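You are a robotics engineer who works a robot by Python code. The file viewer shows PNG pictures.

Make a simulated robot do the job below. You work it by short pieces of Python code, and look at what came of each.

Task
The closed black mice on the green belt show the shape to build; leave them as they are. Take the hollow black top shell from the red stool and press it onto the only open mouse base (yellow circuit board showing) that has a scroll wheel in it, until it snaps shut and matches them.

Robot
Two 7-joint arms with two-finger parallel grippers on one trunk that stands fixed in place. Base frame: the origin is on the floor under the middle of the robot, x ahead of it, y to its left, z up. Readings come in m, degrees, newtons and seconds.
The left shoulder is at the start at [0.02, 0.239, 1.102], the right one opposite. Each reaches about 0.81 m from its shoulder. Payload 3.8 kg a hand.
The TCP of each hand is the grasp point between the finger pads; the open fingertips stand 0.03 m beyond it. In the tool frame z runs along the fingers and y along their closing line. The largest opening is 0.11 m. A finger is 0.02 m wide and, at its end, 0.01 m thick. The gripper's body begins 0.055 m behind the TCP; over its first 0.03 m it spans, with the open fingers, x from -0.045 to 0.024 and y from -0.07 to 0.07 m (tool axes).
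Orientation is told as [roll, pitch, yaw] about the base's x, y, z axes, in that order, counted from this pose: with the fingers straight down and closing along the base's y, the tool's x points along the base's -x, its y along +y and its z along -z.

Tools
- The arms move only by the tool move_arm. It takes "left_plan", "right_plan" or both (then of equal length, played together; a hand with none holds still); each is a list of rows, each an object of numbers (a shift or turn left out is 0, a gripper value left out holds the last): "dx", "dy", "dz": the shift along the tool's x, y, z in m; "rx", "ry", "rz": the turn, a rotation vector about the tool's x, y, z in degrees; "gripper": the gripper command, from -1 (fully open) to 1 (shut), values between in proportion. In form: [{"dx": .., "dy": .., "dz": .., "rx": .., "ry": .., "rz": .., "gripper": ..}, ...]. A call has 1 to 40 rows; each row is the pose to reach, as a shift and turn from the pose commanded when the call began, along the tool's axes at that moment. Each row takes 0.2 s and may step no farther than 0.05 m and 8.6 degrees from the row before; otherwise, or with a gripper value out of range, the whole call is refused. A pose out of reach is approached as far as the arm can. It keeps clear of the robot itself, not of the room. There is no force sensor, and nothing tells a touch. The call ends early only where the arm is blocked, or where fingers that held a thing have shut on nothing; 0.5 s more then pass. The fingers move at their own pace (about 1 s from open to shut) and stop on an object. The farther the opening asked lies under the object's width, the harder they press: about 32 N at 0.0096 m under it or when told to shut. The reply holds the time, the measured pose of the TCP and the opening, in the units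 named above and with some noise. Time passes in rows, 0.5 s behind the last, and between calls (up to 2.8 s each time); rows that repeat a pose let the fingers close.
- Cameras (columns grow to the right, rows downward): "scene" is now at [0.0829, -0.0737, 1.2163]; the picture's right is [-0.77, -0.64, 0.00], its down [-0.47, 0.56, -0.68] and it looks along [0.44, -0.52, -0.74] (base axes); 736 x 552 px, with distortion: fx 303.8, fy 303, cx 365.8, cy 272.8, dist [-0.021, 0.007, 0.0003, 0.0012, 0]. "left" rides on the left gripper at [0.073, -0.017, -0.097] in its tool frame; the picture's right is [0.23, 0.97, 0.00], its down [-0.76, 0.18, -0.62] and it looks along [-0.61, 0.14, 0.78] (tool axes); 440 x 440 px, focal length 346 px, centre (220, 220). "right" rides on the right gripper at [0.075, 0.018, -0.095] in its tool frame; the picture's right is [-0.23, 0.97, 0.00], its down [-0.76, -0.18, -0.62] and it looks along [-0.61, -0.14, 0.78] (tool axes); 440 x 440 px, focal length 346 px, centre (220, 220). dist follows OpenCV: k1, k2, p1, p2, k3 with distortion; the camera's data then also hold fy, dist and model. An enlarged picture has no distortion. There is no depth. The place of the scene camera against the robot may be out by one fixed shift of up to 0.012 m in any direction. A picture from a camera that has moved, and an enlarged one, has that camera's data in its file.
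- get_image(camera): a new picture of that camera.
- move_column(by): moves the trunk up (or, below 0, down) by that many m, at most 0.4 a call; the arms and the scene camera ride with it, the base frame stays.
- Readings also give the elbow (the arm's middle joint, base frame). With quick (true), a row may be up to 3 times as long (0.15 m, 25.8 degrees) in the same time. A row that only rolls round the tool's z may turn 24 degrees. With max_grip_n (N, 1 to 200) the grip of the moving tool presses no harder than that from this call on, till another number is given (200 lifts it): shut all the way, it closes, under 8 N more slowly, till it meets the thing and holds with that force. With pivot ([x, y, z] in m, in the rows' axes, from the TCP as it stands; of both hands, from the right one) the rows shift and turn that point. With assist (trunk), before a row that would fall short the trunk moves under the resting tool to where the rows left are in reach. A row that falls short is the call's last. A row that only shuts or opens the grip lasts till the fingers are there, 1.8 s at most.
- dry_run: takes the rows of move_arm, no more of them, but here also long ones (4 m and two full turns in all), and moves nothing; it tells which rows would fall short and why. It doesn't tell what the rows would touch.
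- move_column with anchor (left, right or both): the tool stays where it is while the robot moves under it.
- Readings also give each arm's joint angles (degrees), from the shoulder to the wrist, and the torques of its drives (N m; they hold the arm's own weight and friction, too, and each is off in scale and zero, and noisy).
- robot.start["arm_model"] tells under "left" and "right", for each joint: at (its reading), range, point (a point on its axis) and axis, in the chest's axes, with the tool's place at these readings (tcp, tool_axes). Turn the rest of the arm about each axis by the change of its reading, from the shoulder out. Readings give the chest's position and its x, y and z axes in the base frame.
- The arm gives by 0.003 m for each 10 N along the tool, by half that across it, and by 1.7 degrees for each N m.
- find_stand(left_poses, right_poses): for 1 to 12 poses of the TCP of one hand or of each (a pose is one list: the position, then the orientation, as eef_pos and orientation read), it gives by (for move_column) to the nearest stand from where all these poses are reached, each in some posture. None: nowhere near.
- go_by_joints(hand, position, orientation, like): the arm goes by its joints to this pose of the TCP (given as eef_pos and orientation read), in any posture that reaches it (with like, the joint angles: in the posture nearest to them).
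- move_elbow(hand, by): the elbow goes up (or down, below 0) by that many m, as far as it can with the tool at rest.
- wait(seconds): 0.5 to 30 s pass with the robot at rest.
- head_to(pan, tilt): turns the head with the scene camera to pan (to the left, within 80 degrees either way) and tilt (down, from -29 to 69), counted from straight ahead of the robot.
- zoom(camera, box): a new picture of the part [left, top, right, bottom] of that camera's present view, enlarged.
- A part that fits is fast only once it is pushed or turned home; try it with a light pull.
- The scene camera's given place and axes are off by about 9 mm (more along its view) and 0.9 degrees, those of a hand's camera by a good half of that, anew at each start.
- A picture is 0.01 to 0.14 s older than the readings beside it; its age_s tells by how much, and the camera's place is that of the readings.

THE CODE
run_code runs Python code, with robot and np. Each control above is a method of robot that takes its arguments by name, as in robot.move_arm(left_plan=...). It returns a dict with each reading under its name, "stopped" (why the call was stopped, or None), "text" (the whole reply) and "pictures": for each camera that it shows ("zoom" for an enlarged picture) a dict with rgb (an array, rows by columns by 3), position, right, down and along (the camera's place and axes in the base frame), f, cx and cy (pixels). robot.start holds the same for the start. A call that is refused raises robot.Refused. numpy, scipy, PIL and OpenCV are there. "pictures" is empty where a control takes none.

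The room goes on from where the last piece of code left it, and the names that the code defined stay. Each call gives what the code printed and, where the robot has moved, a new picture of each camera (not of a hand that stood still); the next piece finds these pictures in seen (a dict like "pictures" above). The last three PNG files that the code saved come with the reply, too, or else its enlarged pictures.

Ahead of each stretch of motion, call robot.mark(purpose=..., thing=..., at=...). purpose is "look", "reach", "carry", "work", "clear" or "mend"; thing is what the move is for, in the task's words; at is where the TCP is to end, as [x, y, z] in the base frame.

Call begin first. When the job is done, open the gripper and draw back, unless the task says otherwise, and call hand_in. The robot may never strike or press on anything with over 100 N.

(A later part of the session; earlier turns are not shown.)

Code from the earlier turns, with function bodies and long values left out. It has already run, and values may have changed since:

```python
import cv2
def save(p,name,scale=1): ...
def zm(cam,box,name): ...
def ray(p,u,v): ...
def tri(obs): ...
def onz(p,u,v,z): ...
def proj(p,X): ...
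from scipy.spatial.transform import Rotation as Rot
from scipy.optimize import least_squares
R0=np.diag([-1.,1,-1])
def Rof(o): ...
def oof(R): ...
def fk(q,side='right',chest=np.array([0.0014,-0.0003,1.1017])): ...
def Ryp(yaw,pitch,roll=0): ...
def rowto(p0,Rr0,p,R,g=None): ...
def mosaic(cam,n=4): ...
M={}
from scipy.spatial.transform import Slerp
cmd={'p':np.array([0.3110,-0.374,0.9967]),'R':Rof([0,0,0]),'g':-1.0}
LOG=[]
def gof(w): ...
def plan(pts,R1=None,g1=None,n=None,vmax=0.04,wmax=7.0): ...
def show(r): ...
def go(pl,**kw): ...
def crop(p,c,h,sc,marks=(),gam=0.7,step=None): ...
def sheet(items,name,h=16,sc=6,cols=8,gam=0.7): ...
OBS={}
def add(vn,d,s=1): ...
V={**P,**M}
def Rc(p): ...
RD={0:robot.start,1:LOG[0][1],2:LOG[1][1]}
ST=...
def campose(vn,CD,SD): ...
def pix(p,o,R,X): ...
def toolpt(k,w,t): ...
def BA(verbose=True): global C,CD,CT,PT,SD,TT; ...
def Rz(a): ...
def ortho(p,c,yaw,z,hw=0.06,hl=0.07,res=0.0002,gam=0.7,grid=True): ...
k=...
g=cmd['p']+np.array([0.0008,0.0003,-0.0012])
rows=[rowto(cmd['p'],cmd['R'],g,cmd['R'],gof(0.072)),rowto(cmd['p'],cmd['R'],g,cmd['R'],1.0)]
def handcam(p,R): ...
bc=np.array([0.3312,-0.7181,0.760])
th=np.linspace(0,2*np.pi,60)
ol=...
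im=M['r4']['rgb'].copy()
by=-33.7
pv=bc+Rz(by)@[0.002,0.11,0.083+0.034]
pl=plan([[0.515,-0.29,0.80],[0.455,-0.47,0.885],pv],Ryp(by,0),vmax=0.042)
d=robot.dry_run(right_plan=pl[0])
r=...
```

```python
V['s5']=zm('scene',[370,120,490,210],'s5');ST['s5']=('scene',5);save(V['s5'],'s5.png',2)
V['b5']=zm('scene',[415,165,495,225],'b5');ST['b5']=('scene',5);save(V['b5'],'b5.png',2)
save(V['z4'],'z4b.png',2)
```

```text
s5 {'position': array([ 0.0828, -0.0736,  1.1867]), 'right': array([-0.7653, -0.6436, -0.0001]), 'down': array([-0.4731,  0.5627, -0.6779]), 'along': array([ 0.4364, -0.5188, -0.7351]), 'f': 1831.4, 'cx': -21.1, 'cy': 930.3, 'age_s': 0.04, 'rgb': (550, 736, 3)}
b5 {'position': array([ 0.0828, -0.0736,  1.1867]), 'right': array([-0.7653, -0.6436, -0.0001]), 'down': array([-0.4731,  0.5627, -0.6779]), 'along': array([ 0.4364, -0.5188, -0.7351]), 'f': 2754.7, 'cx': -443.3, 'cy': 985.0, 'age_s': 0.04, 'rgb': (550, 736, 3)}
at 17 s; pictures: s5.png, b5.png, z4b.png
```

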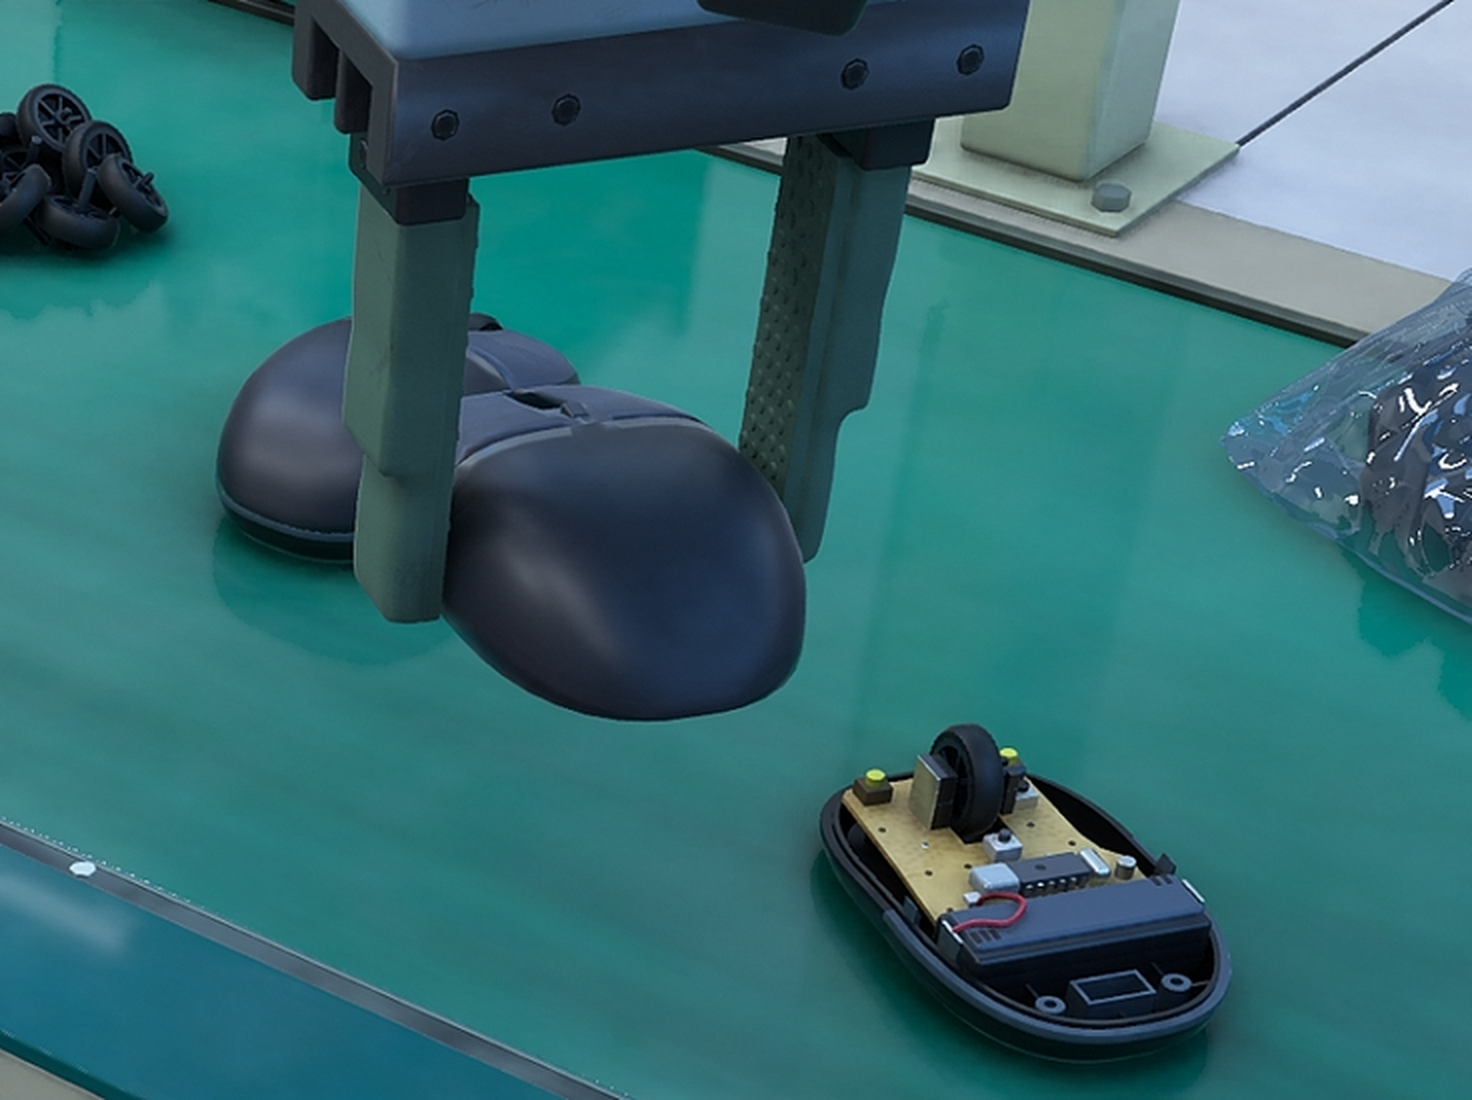

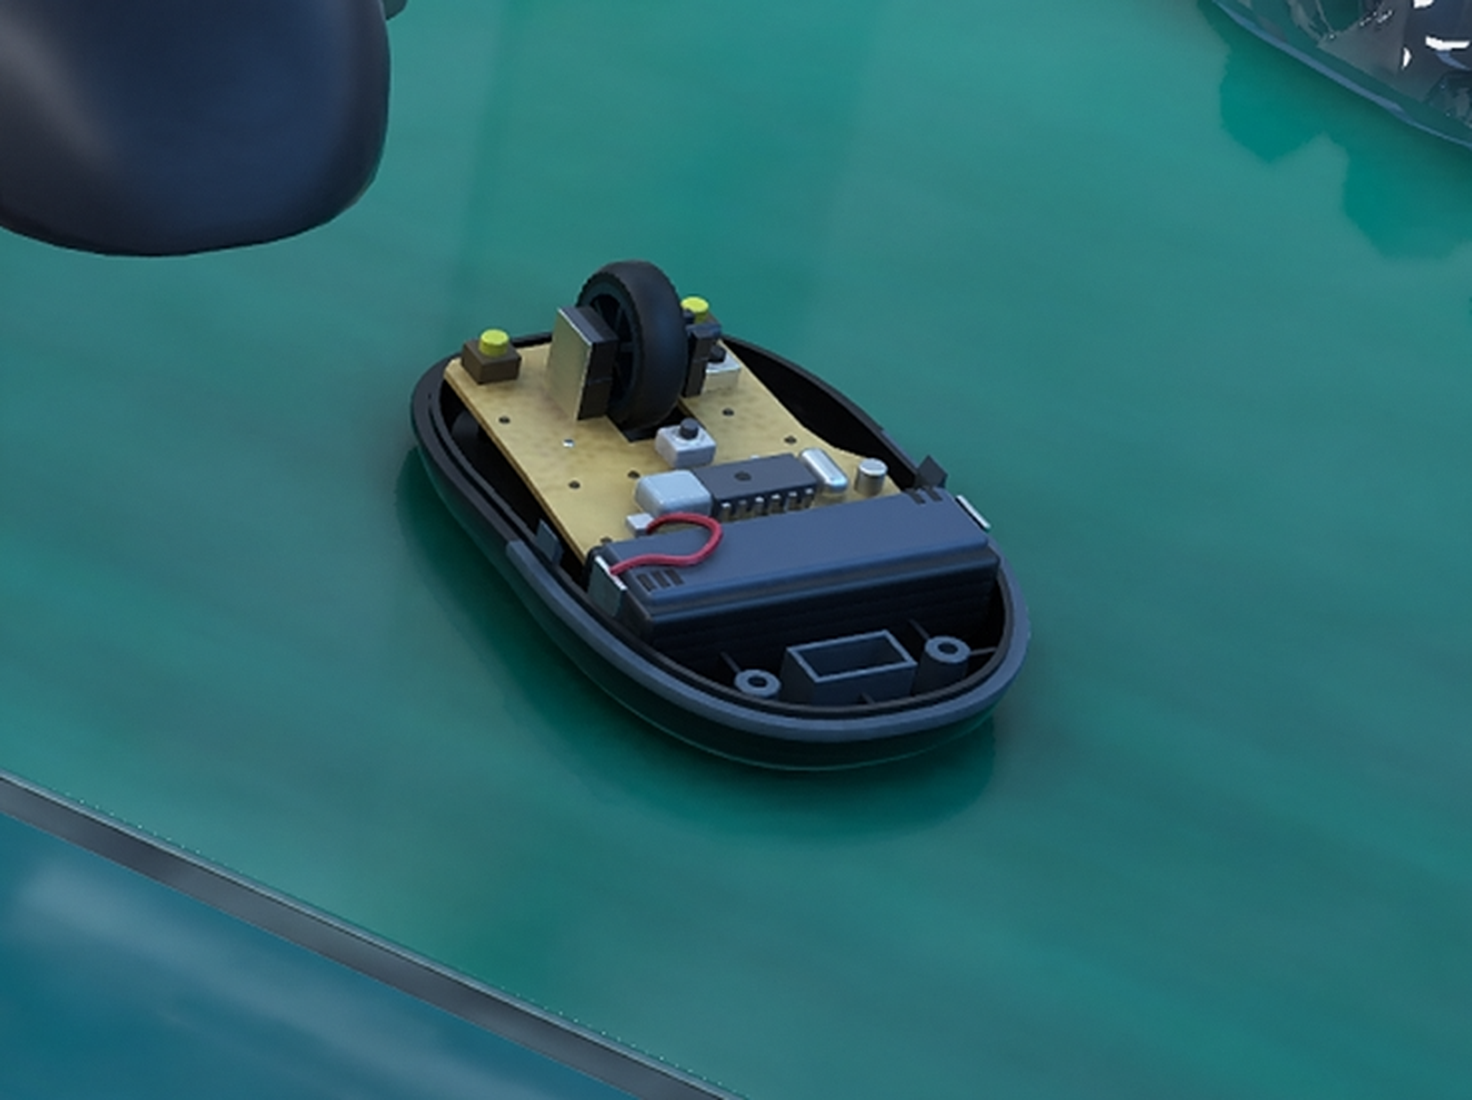

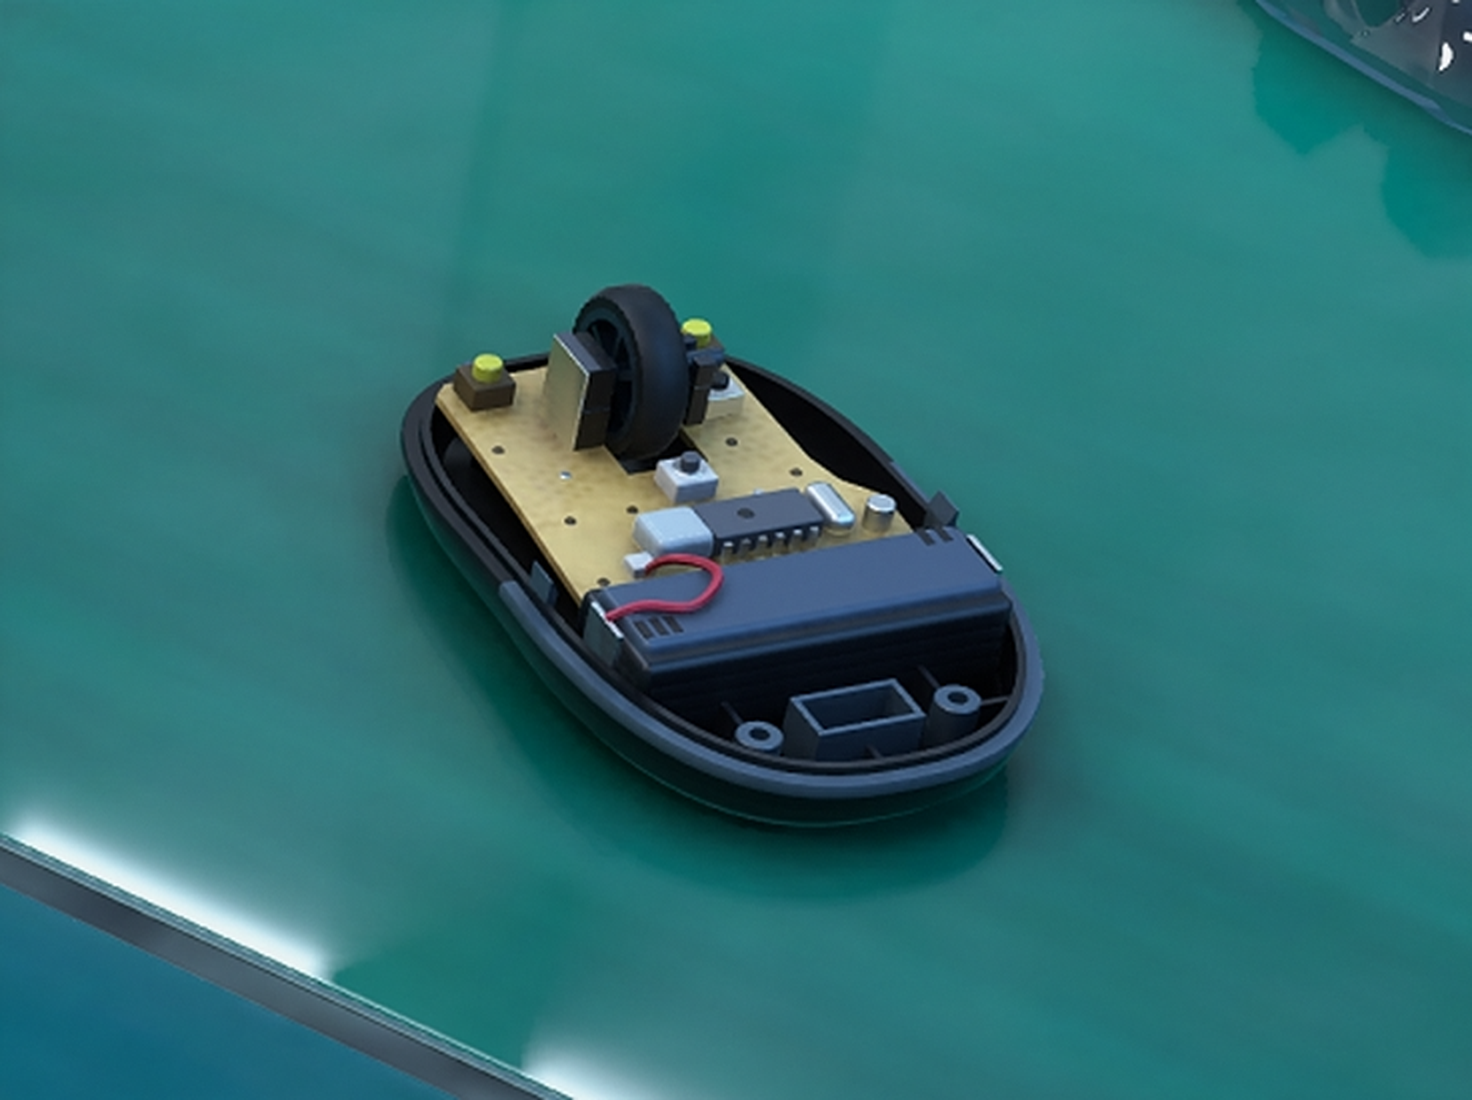

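```python
add('z4',dict(bL=(759,734.5),bR=(957,697.5),yL=(487.5,361.5),yR=(696.5,326.5),bd=(690,459),h1=(498,450.5),h2=(570.5,521),h3=(731.5,442),h4=(565.5,475),h5=(795.5,472),h6=(632,510),ic=(745.5,513.5),cap=(881,502.5),kRL=(817,733),kRR=(925,714),kFL=(790,697),kFR=(894,679)),2)
add('b5',dict(bL=(758,680.5),bR=(947.5,648.5),yL=(494,336.5),yR=(694.5,303),bd=(689,425.5),h1=(504.5,420.5),h2=(574,485),h3=(728,412),h4=(568.5,442.5),h5=(790.5,440),h6=(633.5,475),ic=(742.5,476),cap=(872,466),kRL=(813,679),kRR=(916,661),kFL=(787,647),kFR=(887,630)),2)
add('b2',dict(ic=(753,491),cap=(910.5,482),h6=(614,502.5),kRL=(850,689),kRR=(979,672),kFL=(817,658),kFR=(942,643)),2)
add('r5',dict(bL=(263,281),bR=(102.5,323),yL=(470,723),yR=(317.5,755.5),bd=(320.5,610),h1=(466.5,649.5),h2=(414.5,564),h3=(294,650),h4=(417.5,618.5),h5=(244.5,612.5),h6=(367.5,574.5),ic=(277.5,547.5),cap=(173,556),kRL=(212,270),kRR=(125,294),kFL=(239,323),kFR=(154,346)))
add('s5',dict(scp=(566,109),scm=(854,74),scm2=(971,60),tNp=(440,618)),2)
add('s4',dict(scp=(213,299.5),scm=(601,299),scm2=(760.5,299)),2)
OBS[('sRR','z3')]=(372,243)
BA()
sheet([(k,vn,*uv) for (k,vn),uv in OBS.items() if vn in('r5','s5','b5')],'sh.png')
for a,b in (('bL','bR'),('yL','yR'),('kRL','kRR'),('kFL','kFR')):
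    d=PT[a]-PT[b];print(a,np.degrees(np.arctan2(d[1],d[0]))-90,np.linalg.norm(d),d[2])
m1=(PT['bL']+PT['bR'])/2;m2=(PT['yL']+PT['yR'])/2;print('axis',np.degrees(np.arctan2(*(m2-m1)[1::-1])),np.degrees(np.arctan2(*(PT['bd']-m1)[1::-1])))
print(SD[('right',5)])
save(np.hstack([ortho(C[v],bc,by,0.760,hw=0.045,hl=0.065,res=0.00015) for v in ('r5','b5','b2')]),'o1.png')
```

```text
cost 87.84537175553497 242
scene [ 8.0604 13.4364 -3.0084] [ 0.3139 -0.4438  0.0889] sd [0.94 0.91 0.67] [0.07 0.07 0.03]
right [ -4.9838   8.7302 -10.7471] [ 0.0989  0.0653 -0.2008] sd [0.14 0.35 0.62] [0.05 0.05 0.05]
left [-2.4024  1.1465 -3.1136] [ 0.1001  0.1649 -0.2405] sd [0.77 1.13 1.29] [0.09 0.07 0.11]
tool [ 0.0098  0.0008  0.0303  0.0236  0.0251  0.0457 -0.0639]
bL [ 0.3084 -0.6849  0.7597] [0.33 0.4  0.72]
bR [ 0.2929 -0.7081  0.7596] [0.34 0.43 0.72]
bd [ 0.3429 -0.7258  0.7656] [0.35 0.5  0.75]
cap [ 0.3192 -0.7349  0.7641] [0.36 0.5  0.74]
dpi [ 0.5635 -0.1748  0.4703] [0.25 0.25 0.64]
f_a [ 0.9163 -0.4884 -0.0001] [1.14 0.89 0.97]
f_b [ 0.9322 -0.5117 -0.0003] [0.96 0.71 0.92]
f_c [ 0.9445 -0.6664  0.0004] [1.13 0.83 0.93]
f_d [ 1.0249 -0.1757  0.    ] [1.24 0.91 0.99]
f_e [0.9004 0.1001 0.    ] [1.33 0.97 0.99]
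f_f [ 0.9119  0.6934 -0.    ] [2.39 2.02 0.99]
f_g [ 1.5119  0.3463 -0.    ] [3.03 1.8  0.99]
h1 [ 0.3666 -0.7182  0.7607] [0.36 0.51 0.76]
h2 [ 0.3507 -0.7098  0.7607] [0.35 0.47 0.74]
h3 [ 0.3435 -0.7398  0.7608] [0.37 0.54 0.76]
h4 [ 0.3567 -0.7187  0.7608] [0.36 0.5  0.75]
h5 [ 0.3333 -0.739   0.7608] [0.36 0.55 0.78]
h6 [ 0.3457 -0.7172  0.7607] [0.35 0.49 0.74]
ic [ 0.3316 -0.7211  0.7642] [0.35 0.48 0.74]
kFL [ 0.3087 -0.6928  0.7608] [0.33 0.42 0.72]
kFR [ 0.3005 -0.7055  0.7605] [0.34 0.43 0.72]
kRL [ 0.3022 -0.6881  0.7609] [0.33 0.41 0.71]
kRR [ 0.2938 -0.7008  0.7608] [0.34 0.42 0.72]
pL [ 0.581  -0.1519  0.4631] [0.3  0.26 0.72]
pR [ 0.5381 -0.1881  0.4631] [0.24 0.25 0.63]
sFL [ 0.5841 -0.1944  0.4605] [0.27 0.26 0.65]
sFR [ 0.579  -0.1979  0.4611] [0.26 0.26 0.64]
sRL [ 0.5706 -0.1774  0.4675] [0.26 0.25 0.65]
sRR [ 0.5648 -0.182   0.4677] [0.25 0.25 0.64]
yL [ 0.3748 -0.7272  0.7666] [0.37 0.54 0.76]
yR [ 0.3576 -0.7531  0.7666] [0.39 0.65 0.82]
outlier ('kRL', 'b2') [ 2.2769 -1.215 ]
bL -33.798784822277455 0.02792781914527992 9.394138913632055e-05
yL -33.56858624339487 0.03109355474758646 9.197556641526994e-06
kRL -33.36564329062939 0.015239426231427473 0.00016018292063524342
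kFL -33.046780751126875 0.01510017468939037 0.00030227291398965406
axis -33.636429476292854 -34.72078055417756
[-0.     -0.0001  0.0001 -0.0005 -0.0007 -0.0002]
at 17 s; pictures: sh.png, o1.png
```

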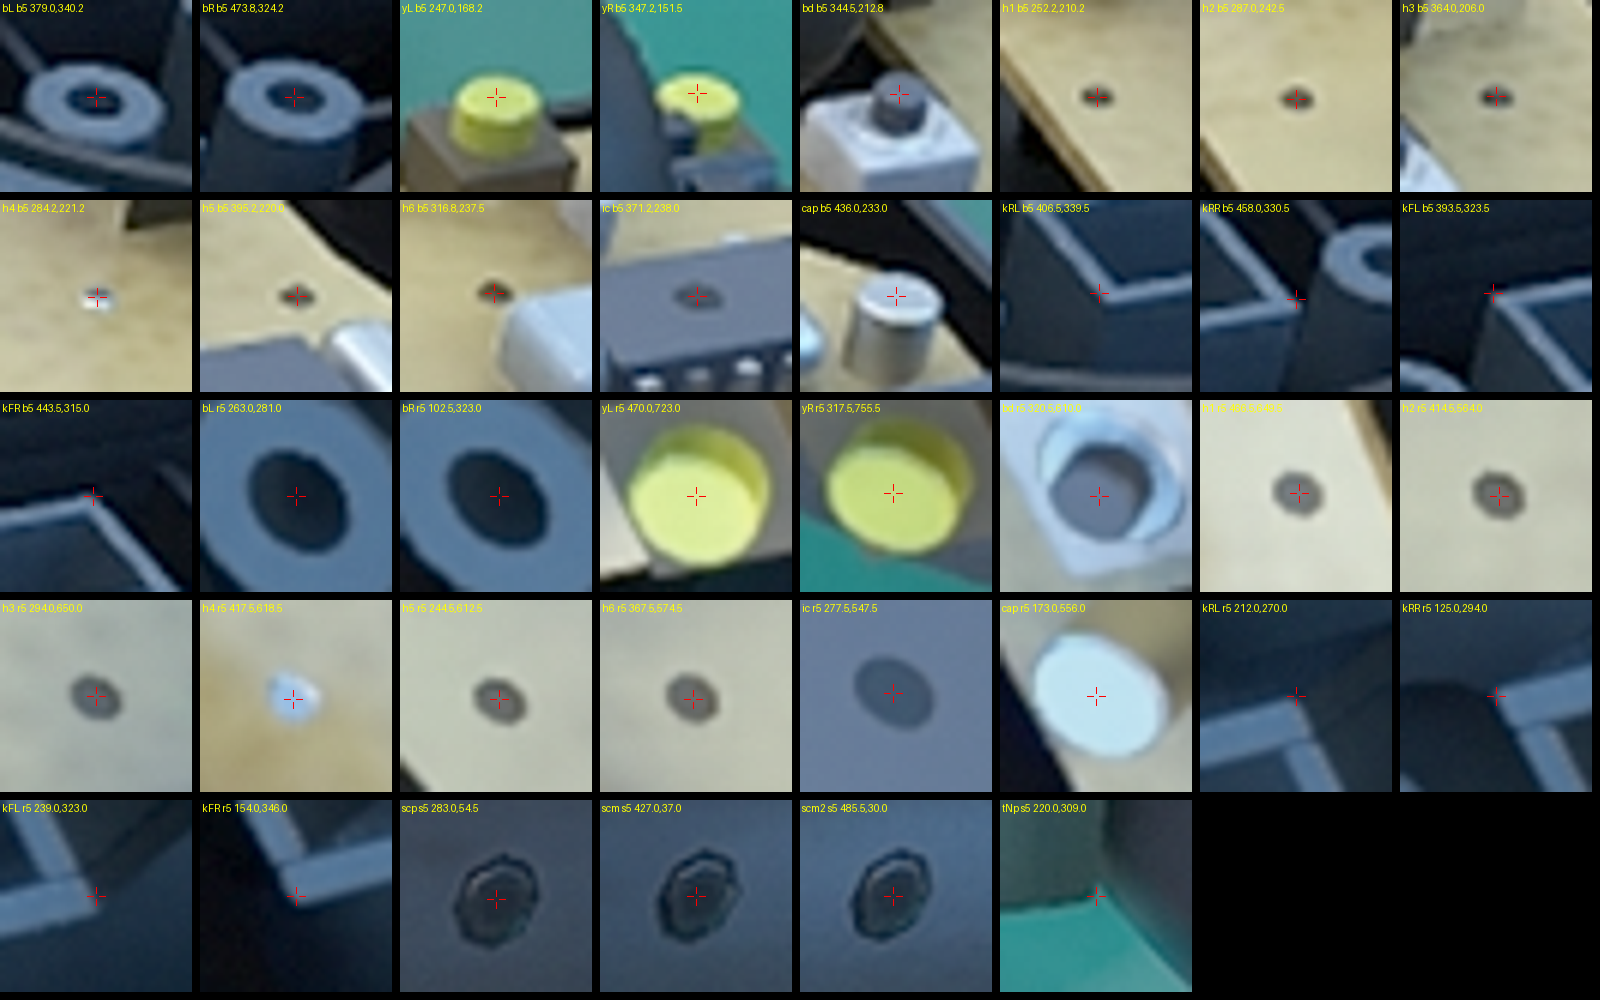

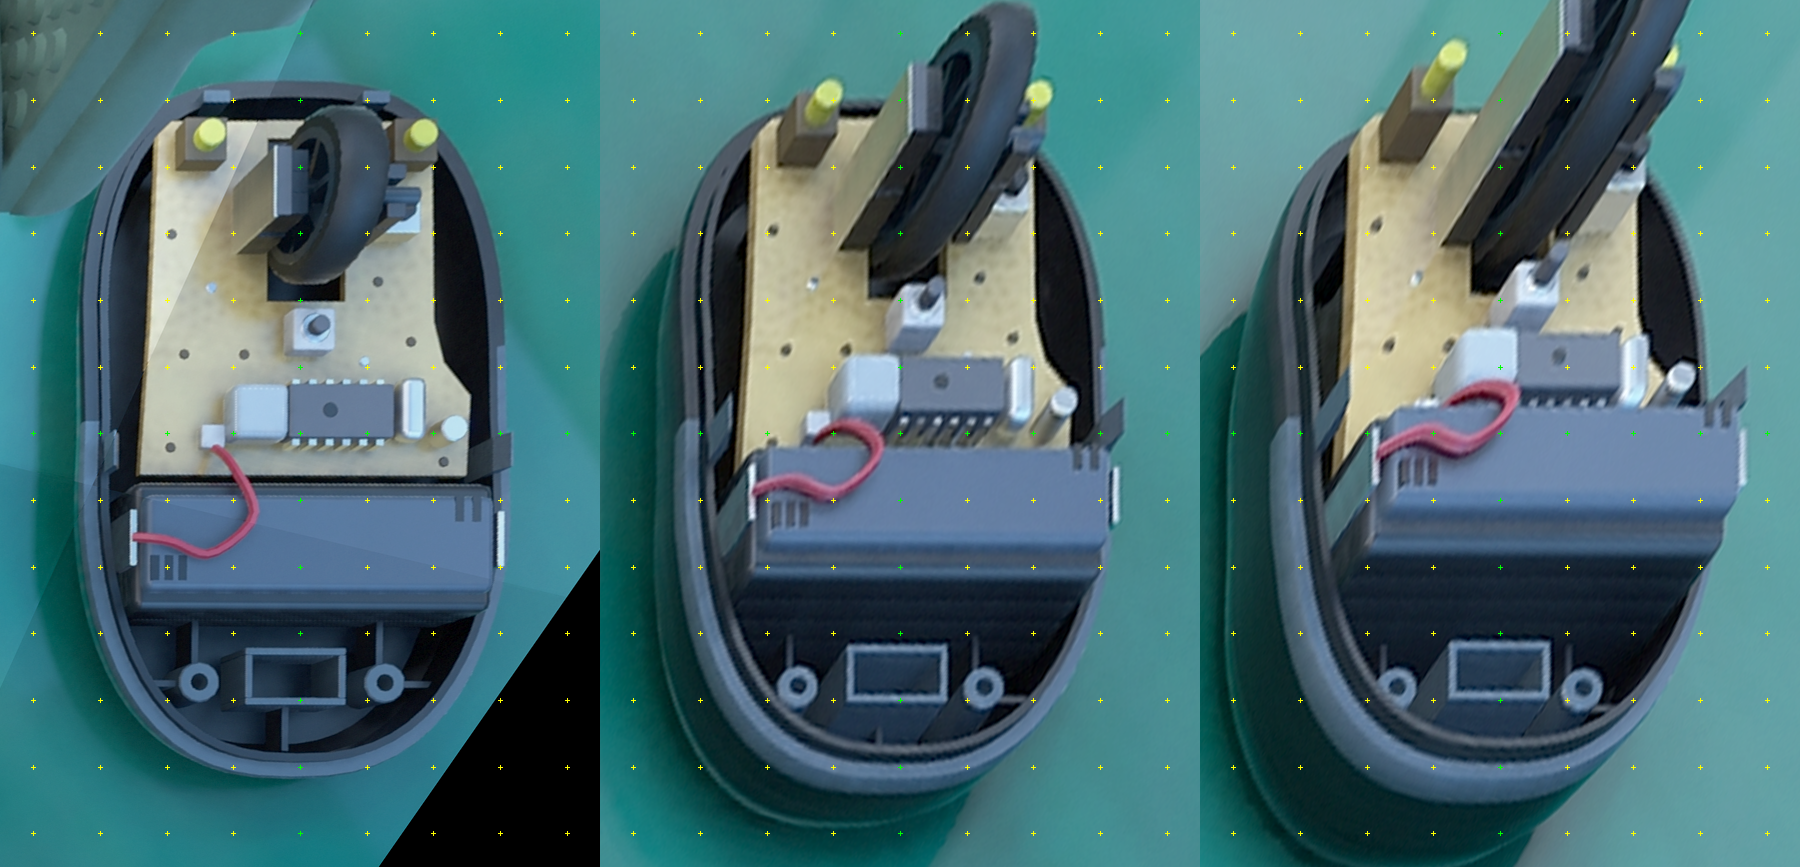

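```python
SK=('dpi','pL','pR','sRL','sRR','sFL','sFR')
d=PT['pL']-PT['pR'];syaw=np.degrees(np.arctan2(d[1],d[0]))-90;print('shell yaw',syaw)
mid=(PT['pL']+PT['pR'])/2
loc=Rz(syaw).T@(PT['dpi']-mid);print(loc)
so=mid+Rz(syaw)@[loc[0]-0.0138,loc[1]/2,0];so[2]=0.442
SM={k:Rz(syaw).T@(PT[k]-so) for k in SK};print(SM)
H=dict(dpi=(954.5,869),sRR=(931,904.5),sRL=(999,894),sFR=(966.5,998.5),sFL=(1017.5,992),pR=(692,828),pL=(1206,737))
sheet([(k,'r5',*uv) for k,uv in H.items()]+[(k,'r4',*uv) for k,uv in H.items()],'sh.png',cols=7)
def inhand(H,zs=0.0004,ts=0.004):
    def f(x):
        R=R0@Rot.from_rotvec(x[3:]).as_matrix()
        return np.r_[np.concatenate([(proj(CT,x[:3]+R@SM[k])[0]-H[k])/0.7 for k in H]),(x[2]-0.0341)/zs,x[3]/ts,x[4]/ts]
    s=least_squares(f,[0,0,0.034,0,0,0],x_scale=0.001);print(s.x[:3],np.degrees(s.x[3:]),s.cost);return s.x
xh=inhand(H);inhand(H,0.01,0.1)
hc=handcam(np.zeros(3),R0);Rs=Rot.from_rotvec(xh[3:]).as_matrix()
m1=(PT['bL']+PT['bR'])/2;by=-33.64
l=Rz(by).T@(m1-bc);bc2=bc+Rz(by)@[0.0002,l[1],0];print(bc2)
a=ortho(dict(hc,rgb=M['r4']['rgb']),R0@xh[:3],np.degrees(xh[5]),-xh[2],hw=0.045,hl=0.065,res=0.00015)
b=ortho(C['r3'],so,syaw,0.442,hw=0.045,hl=0.065,res=0.00015)
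c=ortho(C['r5'],bc2,by,0.760,hw=0.045,hl=0.065,res=0.00015)
save(np.hstack([a,b,c]),'o1.png')
save(np.hstack([ortho(C[v],so,syaw,0.450,hw=0.045,hl=0.065,res=0.00015) for v in ('r2','l2z','z5')]),'o2.png')
```

```text
shell yaw -49.818841483669694
[ 0.0062 -0.0001  0.0072]
{'dpi': array([ 0.0138, -0.    ,  0.0283]), 'pL': array([0.0076, 0.0281, 0.0211]), 'pR': array([ 0.0076, -0.028 ,  0.0211]), 'sRL': array([0.0204, 0.0037, 0.0255]), 'sRR': array([ 0.0201, -0.0037,  0.0257]), 'sFL': array([0.042 , 0.003 , 0.0185]), 'sFR': array([ 0.0415, -0.0031,  0.0191])}
[ 0.0006 -0.0001  0.0347] [ 0.0206  0.1317 -0.7437] 4.9371009152638665
[ 0.0005 -0.0001  0.0348] [ 0.0214  0.1319 -0.745 ] 3.5131024476078445
[ 0.3319 -0.7173  0.76  ]
at 17 s; pictures: sh.png, o1.png, o2.png
```

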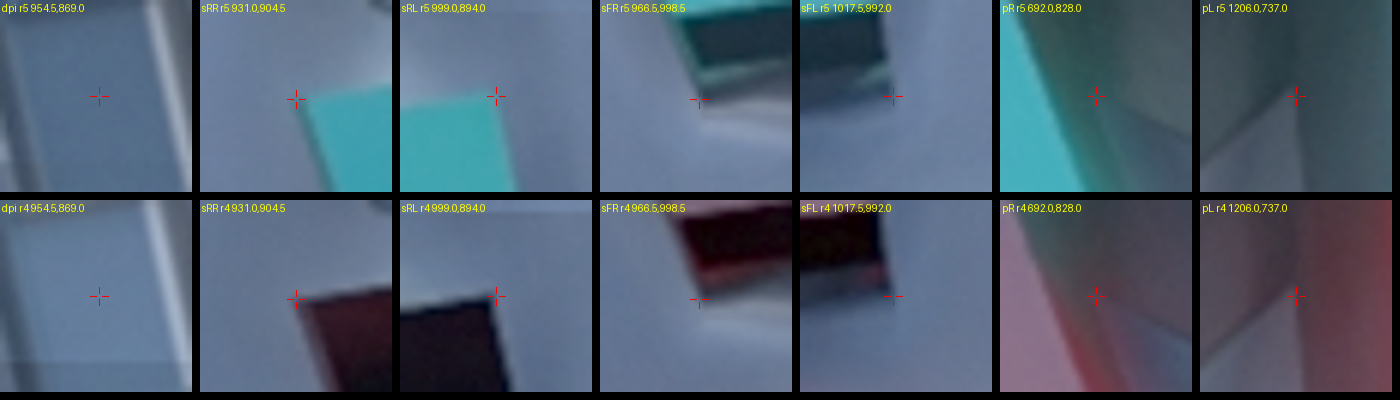

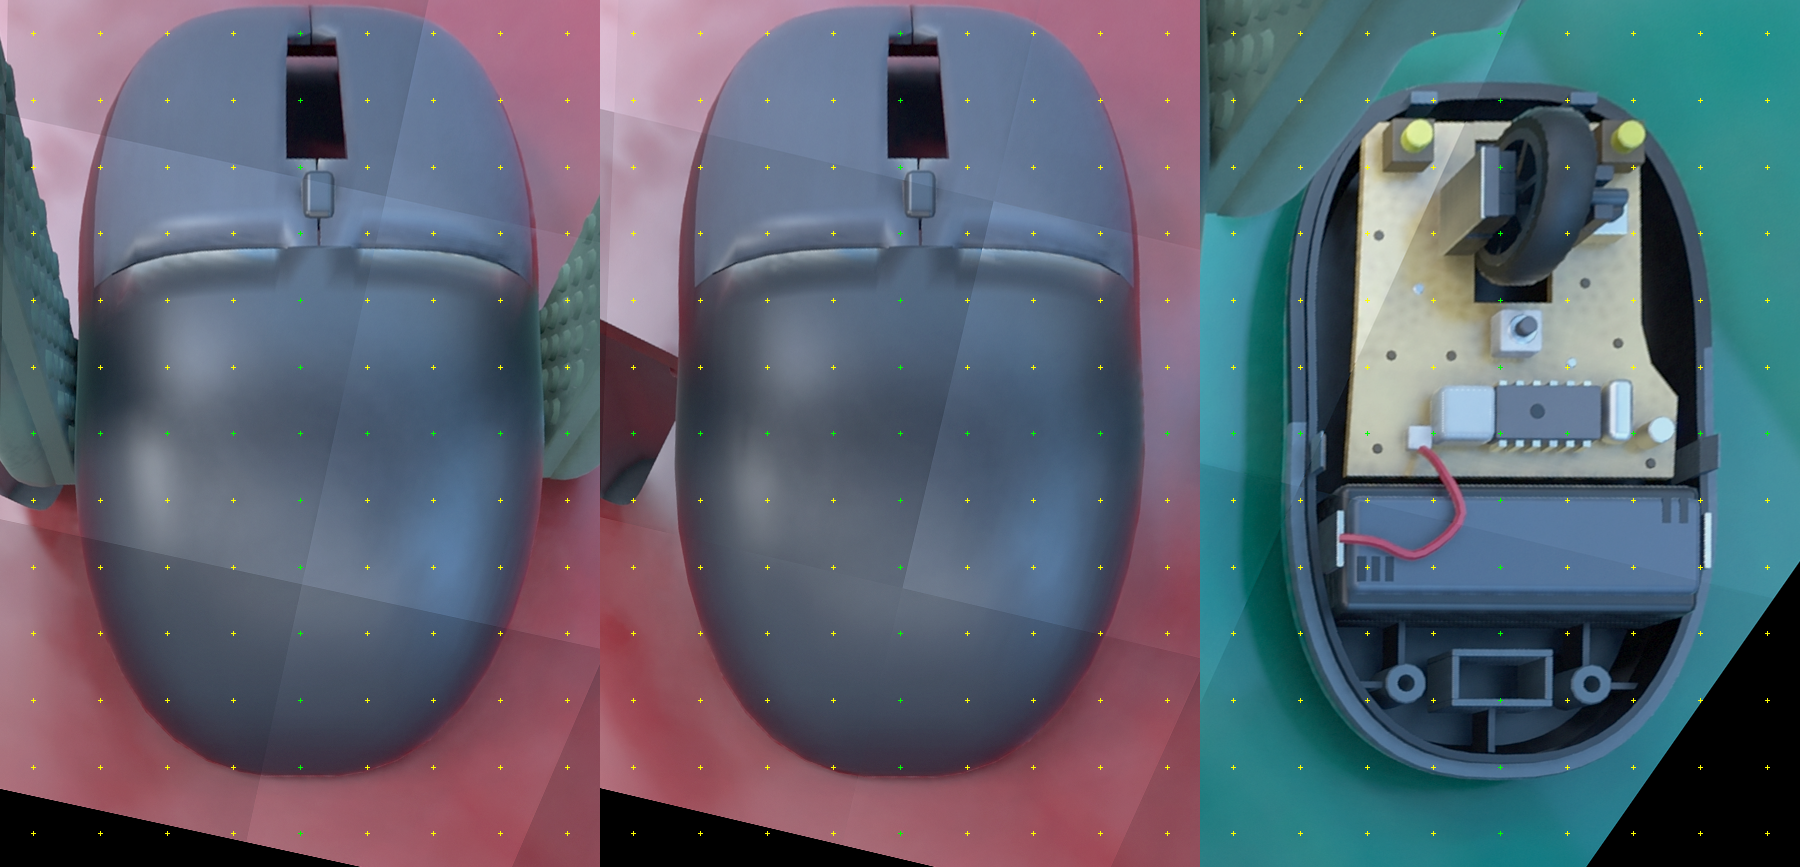

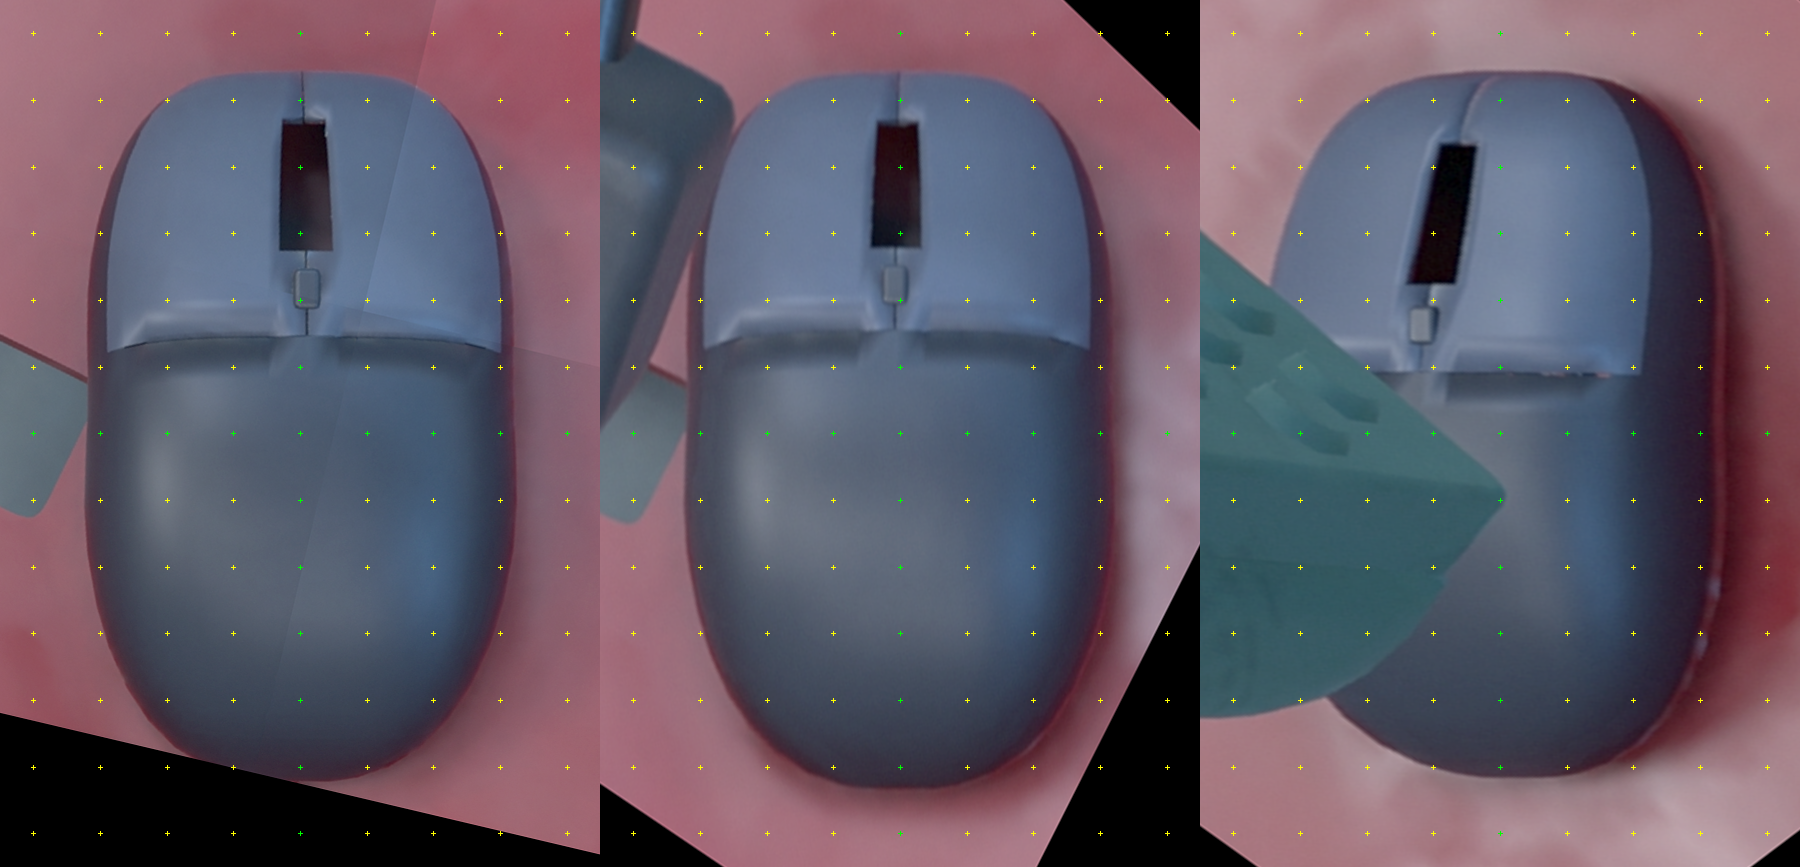

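```python
Rseat=Ryp(by-np.degrees(xh[5]),0);pseat=bc2-Rseat@xh[:3];print(pseat,oof(Rseat))
def bez(ctrl,R1,n,g1=None,rfrac=1.0):
    from math import comb
    Pn=np.vstack([cmd['p']]+list(ctrl));m=len(Pn)-1;sl=Slerp([0,1],Rot.from_matrix([cmd['R'],R1]));rows=[]
    for k in range(1,n+1):
        t=k/n;u=min(1,3*t*t-2*t**3)
        p=sum(comb(m,i)*u**i*(1-u)**(m-i)*Pn[i] for i in range(m+1))
        rows.append(rowto(cmd['p'],cmd['R'],p,sl(min(1,u/rfrac)).as_matrix(),None if g1 is None else cmd['g']+(g1-cmd['g'])*u))
    return rows,Pn[-1],R1,g1
cmd['p']=np.array([0.3937,-0.6279,0.8773]);cmd['R']=Rof([0.03,-0.08,-33.85])
pl=bez([pseat+[0,0,0.07],pseat+[0,0,0.06],pseat+[0,0,0.017]],Rseat,11,rfrac=0.7)
print(np.array([Rz(by).T@(cmd['p']+cmd['R']@[a['dx'],a['dy'],a['dz']]-pseat) for a in pl[0]]))
d=robot.dry_run(right_plan=pl[0]+[rowto(cmd['p'],cmd['R'],pseat-[0,0,0.012],Rseat)]);print(d['text'])
if 'every row' in d['text']:
    robot.mark(purpose='carry',thing='top shell to the open mouse base with the scroll wheel',at=[float(a) for a in pseat])
    r=go(pl);RD[6]=r
    M['r6'],_=mosaic('right');save(M['r6']['rgb'][:1200],'r6.png');V['r6']=M['r6'];ST['r6']=('right',6)
    V['s6']=zm('scene',[400,135,510,217],'s6');ST['s6']=('scene',6);save(V['s6'],'s6.png',2)
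```

```text
[ 0.3325 -0.7176  0.7947] [  0.       0.     -32.8963]
[[0.0012 0.1012 0.0817]
 [0.0009 0.0826 0.0794]
 [0.0007 0.0593 0.0758]
 [0.0004 0.0372 0.071 ]
 [0.0002 0.0199 0.0649]
 [0.0001 0.0088 0.0571]
 [0.     0.0029 0.0478]
 [0.     0.0007 0.0375]
 [0.     0.0001 0.0275]
 [0.     0.     0.02  ]
 [0.     0.     0.017 ]]
every row is in reach
stopped None
clock 19.4
right_eef_pos [0.3329, -0.7181, 0.8125]
right_orientation [-0.2, -0.1, -33.0]
right_opening 0.0632
right_joint angles [42.9, 80.4, -45.1, 55.1, 85.0, -84.6, 5.0]
right_joint torques [7.38, 13.47, 6.6, 0.97, -0.01, 0.13, -0.01]
right_elbow [0.0886, -0.5535, 1.0326]
chest position [-0.0003, 0.0007, 1.0713]
trunk travel left (down, up) [-0.168, 0.402]
cmd [ 0.3325 -0.7176  0.8117] [  0.       0.     -32.8963]
s6 {'position': array([ 0.0829, -0.0737,  1.1866]), 'right': array([-0.7653, -0.6437, -0.0001]), 'down': array([-0.4732,  0.5627, -0.6778]), 'along': array([ 0.4363, -0.5187, -0.7352]), 'f': 2011.4, 'cx': -225.5, 'cy': 921.3, 'age_s': 0.026, 'rgb': (550, 736, 3)}
at 19 s; pictures: scene, right, r6.png, s6.png
```

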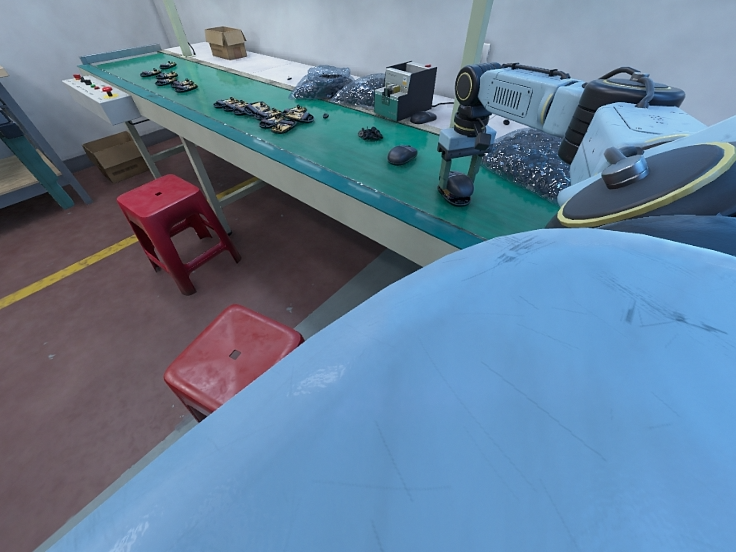

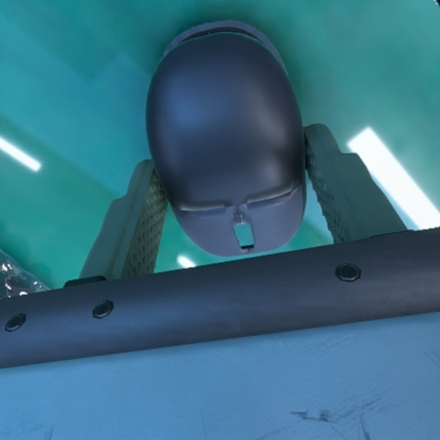

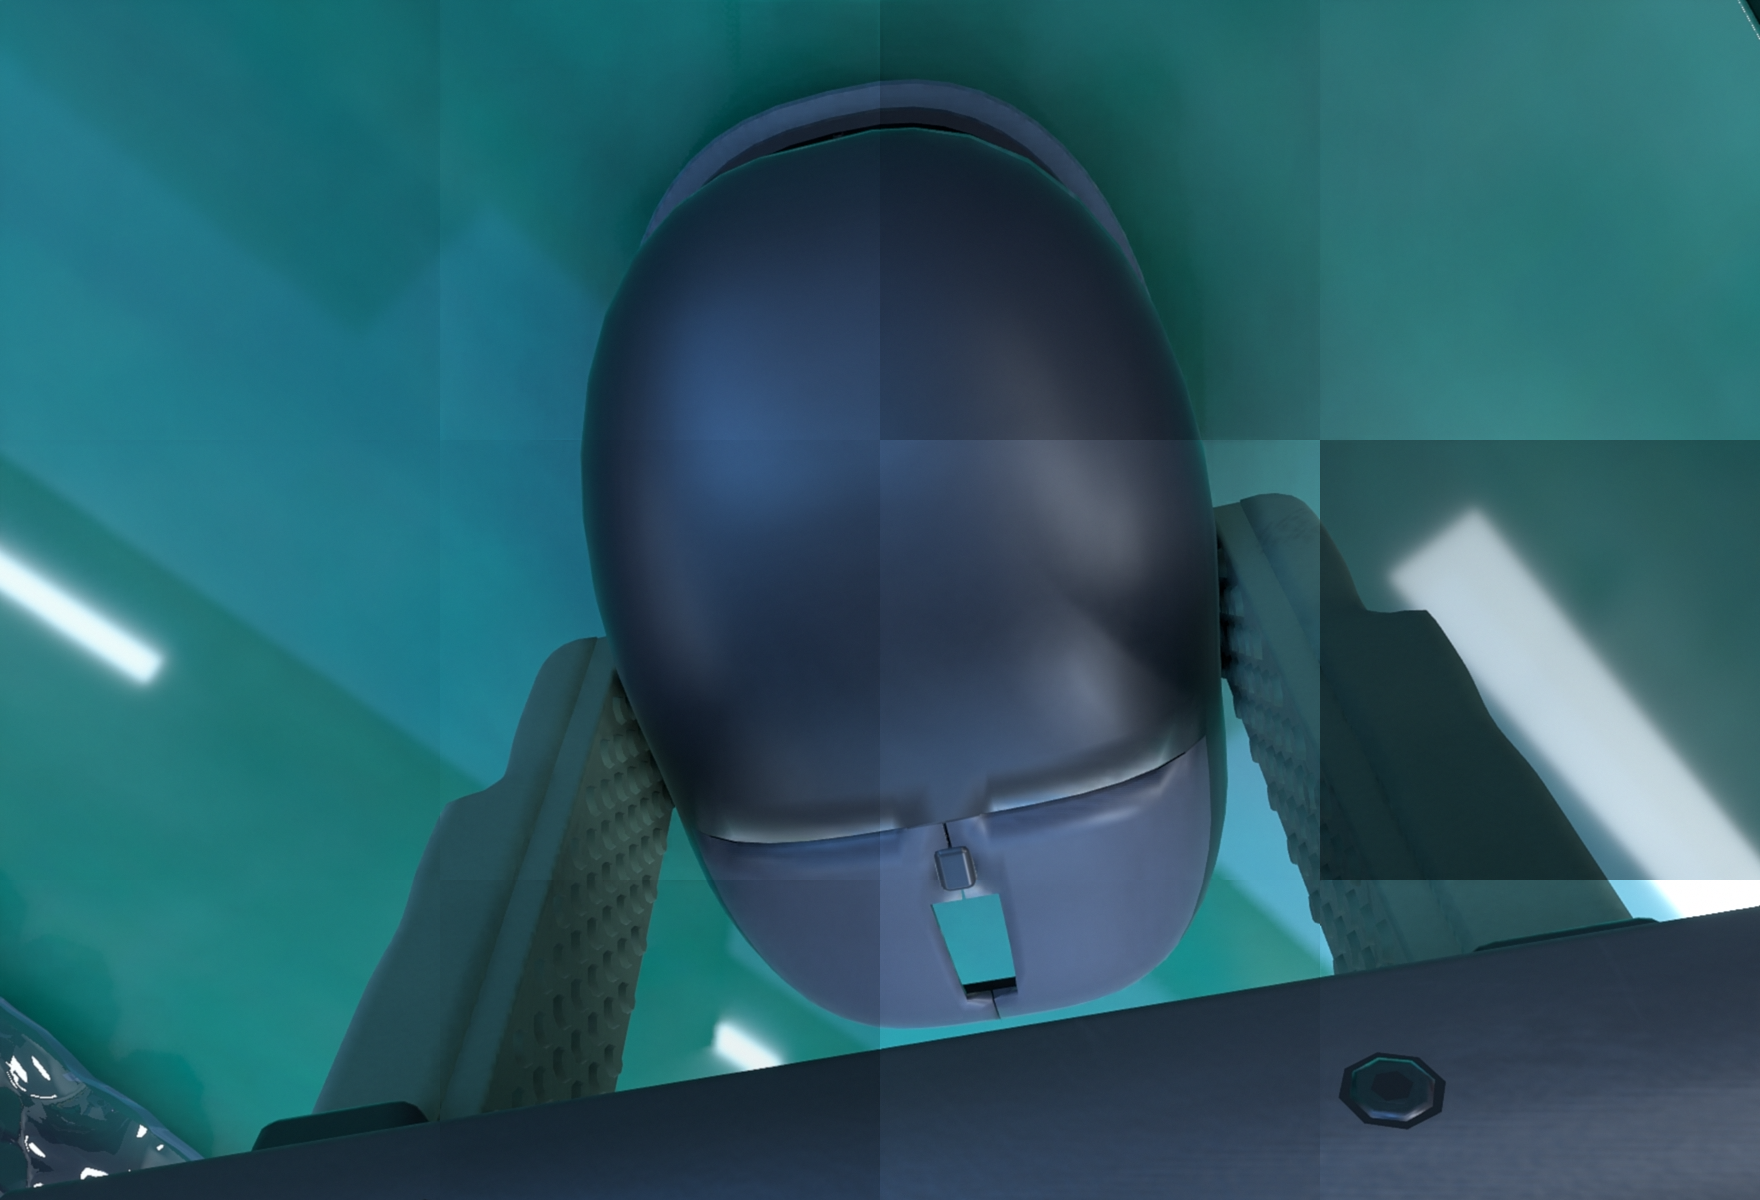

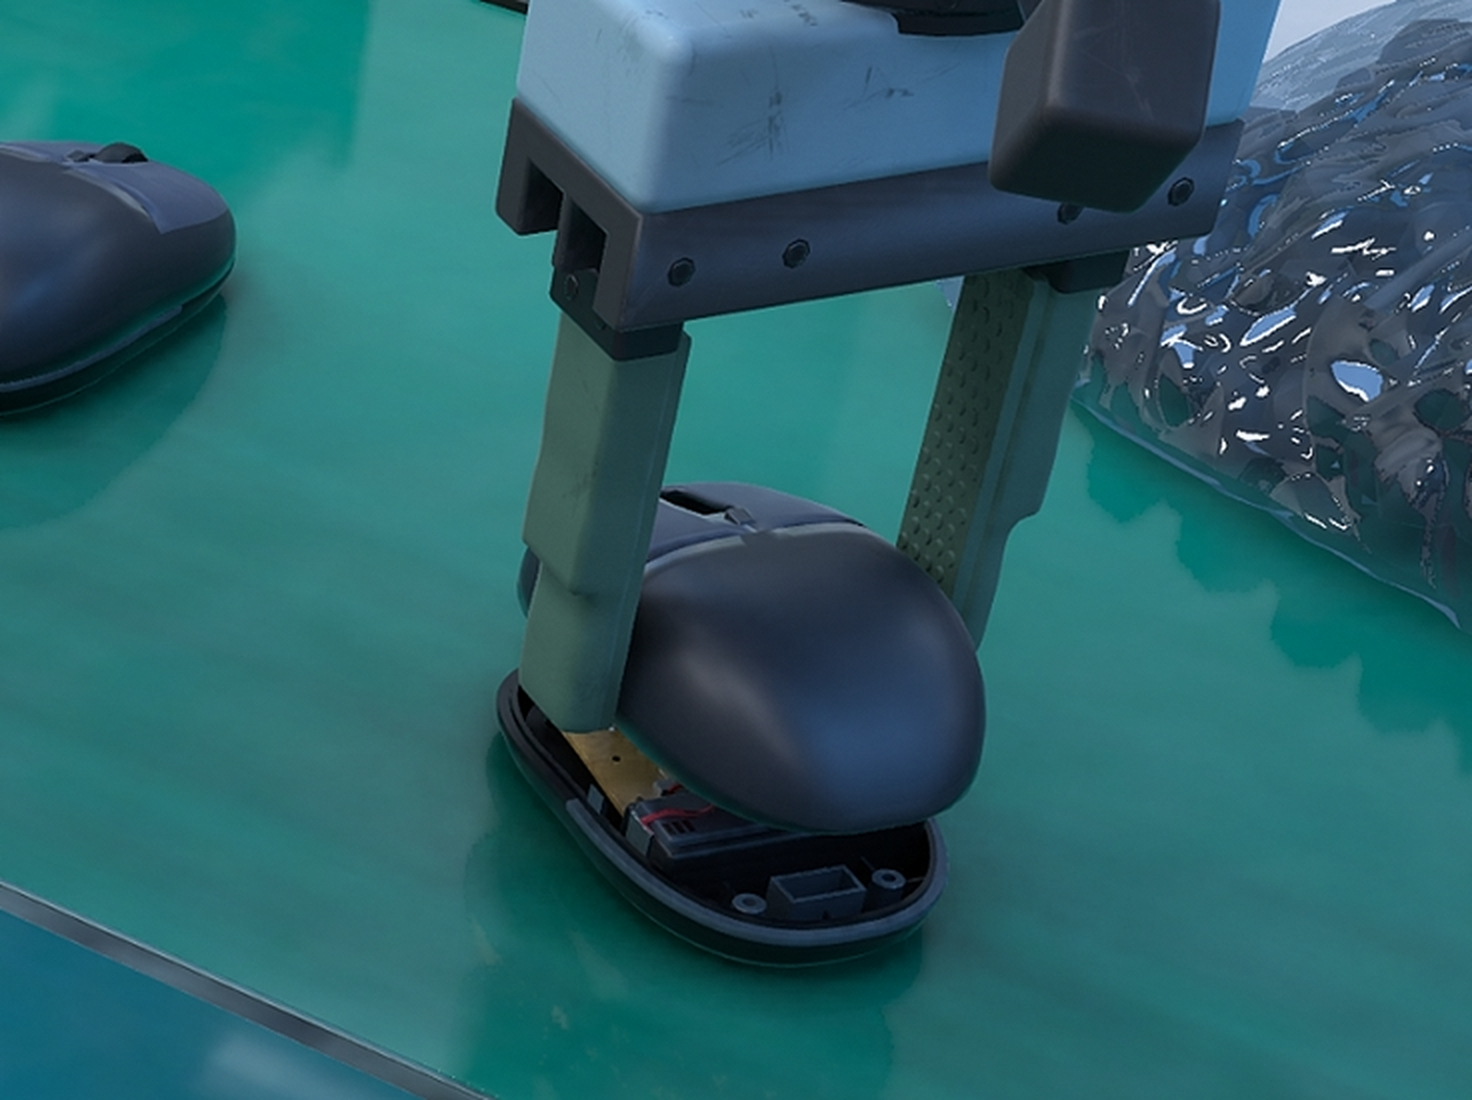

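```python
add('s6',dict(scp=(796,253),scm2=(1181,191),tNp=(613,726),bL=(749,902),bR=(888,878),h2=(616,759)),2)
BA(False)
print(SD[('right',6)])
m1=(PT['bL']+PT['bR'])/2;print(Rz(by).T@(m1-bc2))
def shellpose(v):
    c=C[v];Rw=Rc(c)@Rc(CT).T;pw=c['position']-Rw@CT['position']
    Rs=Rw@R0@Rot.from_rotvec(xh[3:]).as_matrix()
    return pw+Rw@xh[:3],Rot.from_matrix(Rs).as_euler('xyz',degrees=True),pw,Rw
sp,se,pw,Rw=shellpose('r6');print('shell rel base',Rz(by).T@(sp-bc2),se,by)
cc=bc2+Rz(by)@[-0.04,0,0]
k=dict(hw=0.032,hl=0.016,res=0.00005,gam=0.6)
save(np.vstack([ortho(C['r5'],cc,by,0.760,**k),ortho(C['r6'],cc,by,0.760,**k),ortho(C['r6'],cc,by,sp[2]+0.001,**k)]),'o1.png',0.9)
k=dict(hw=0.045,hl=0.065,res=0.00015,gam=0.6)
save(np.hstack([ortho(C['s6'],bc2,by,0.760,**k),ortho(C['s6'],bc2,by,sp[2],**k)]),'o2.png')
```

```text
Traceback (most recent call last):
  File "code27", line 4, in <module>
    print(SD[('right',6)])
          ~~^^^^^^^^^^^^^
KeyError: ('right', 6)
at 19 s; pictures: none, as the robot has not moved
```

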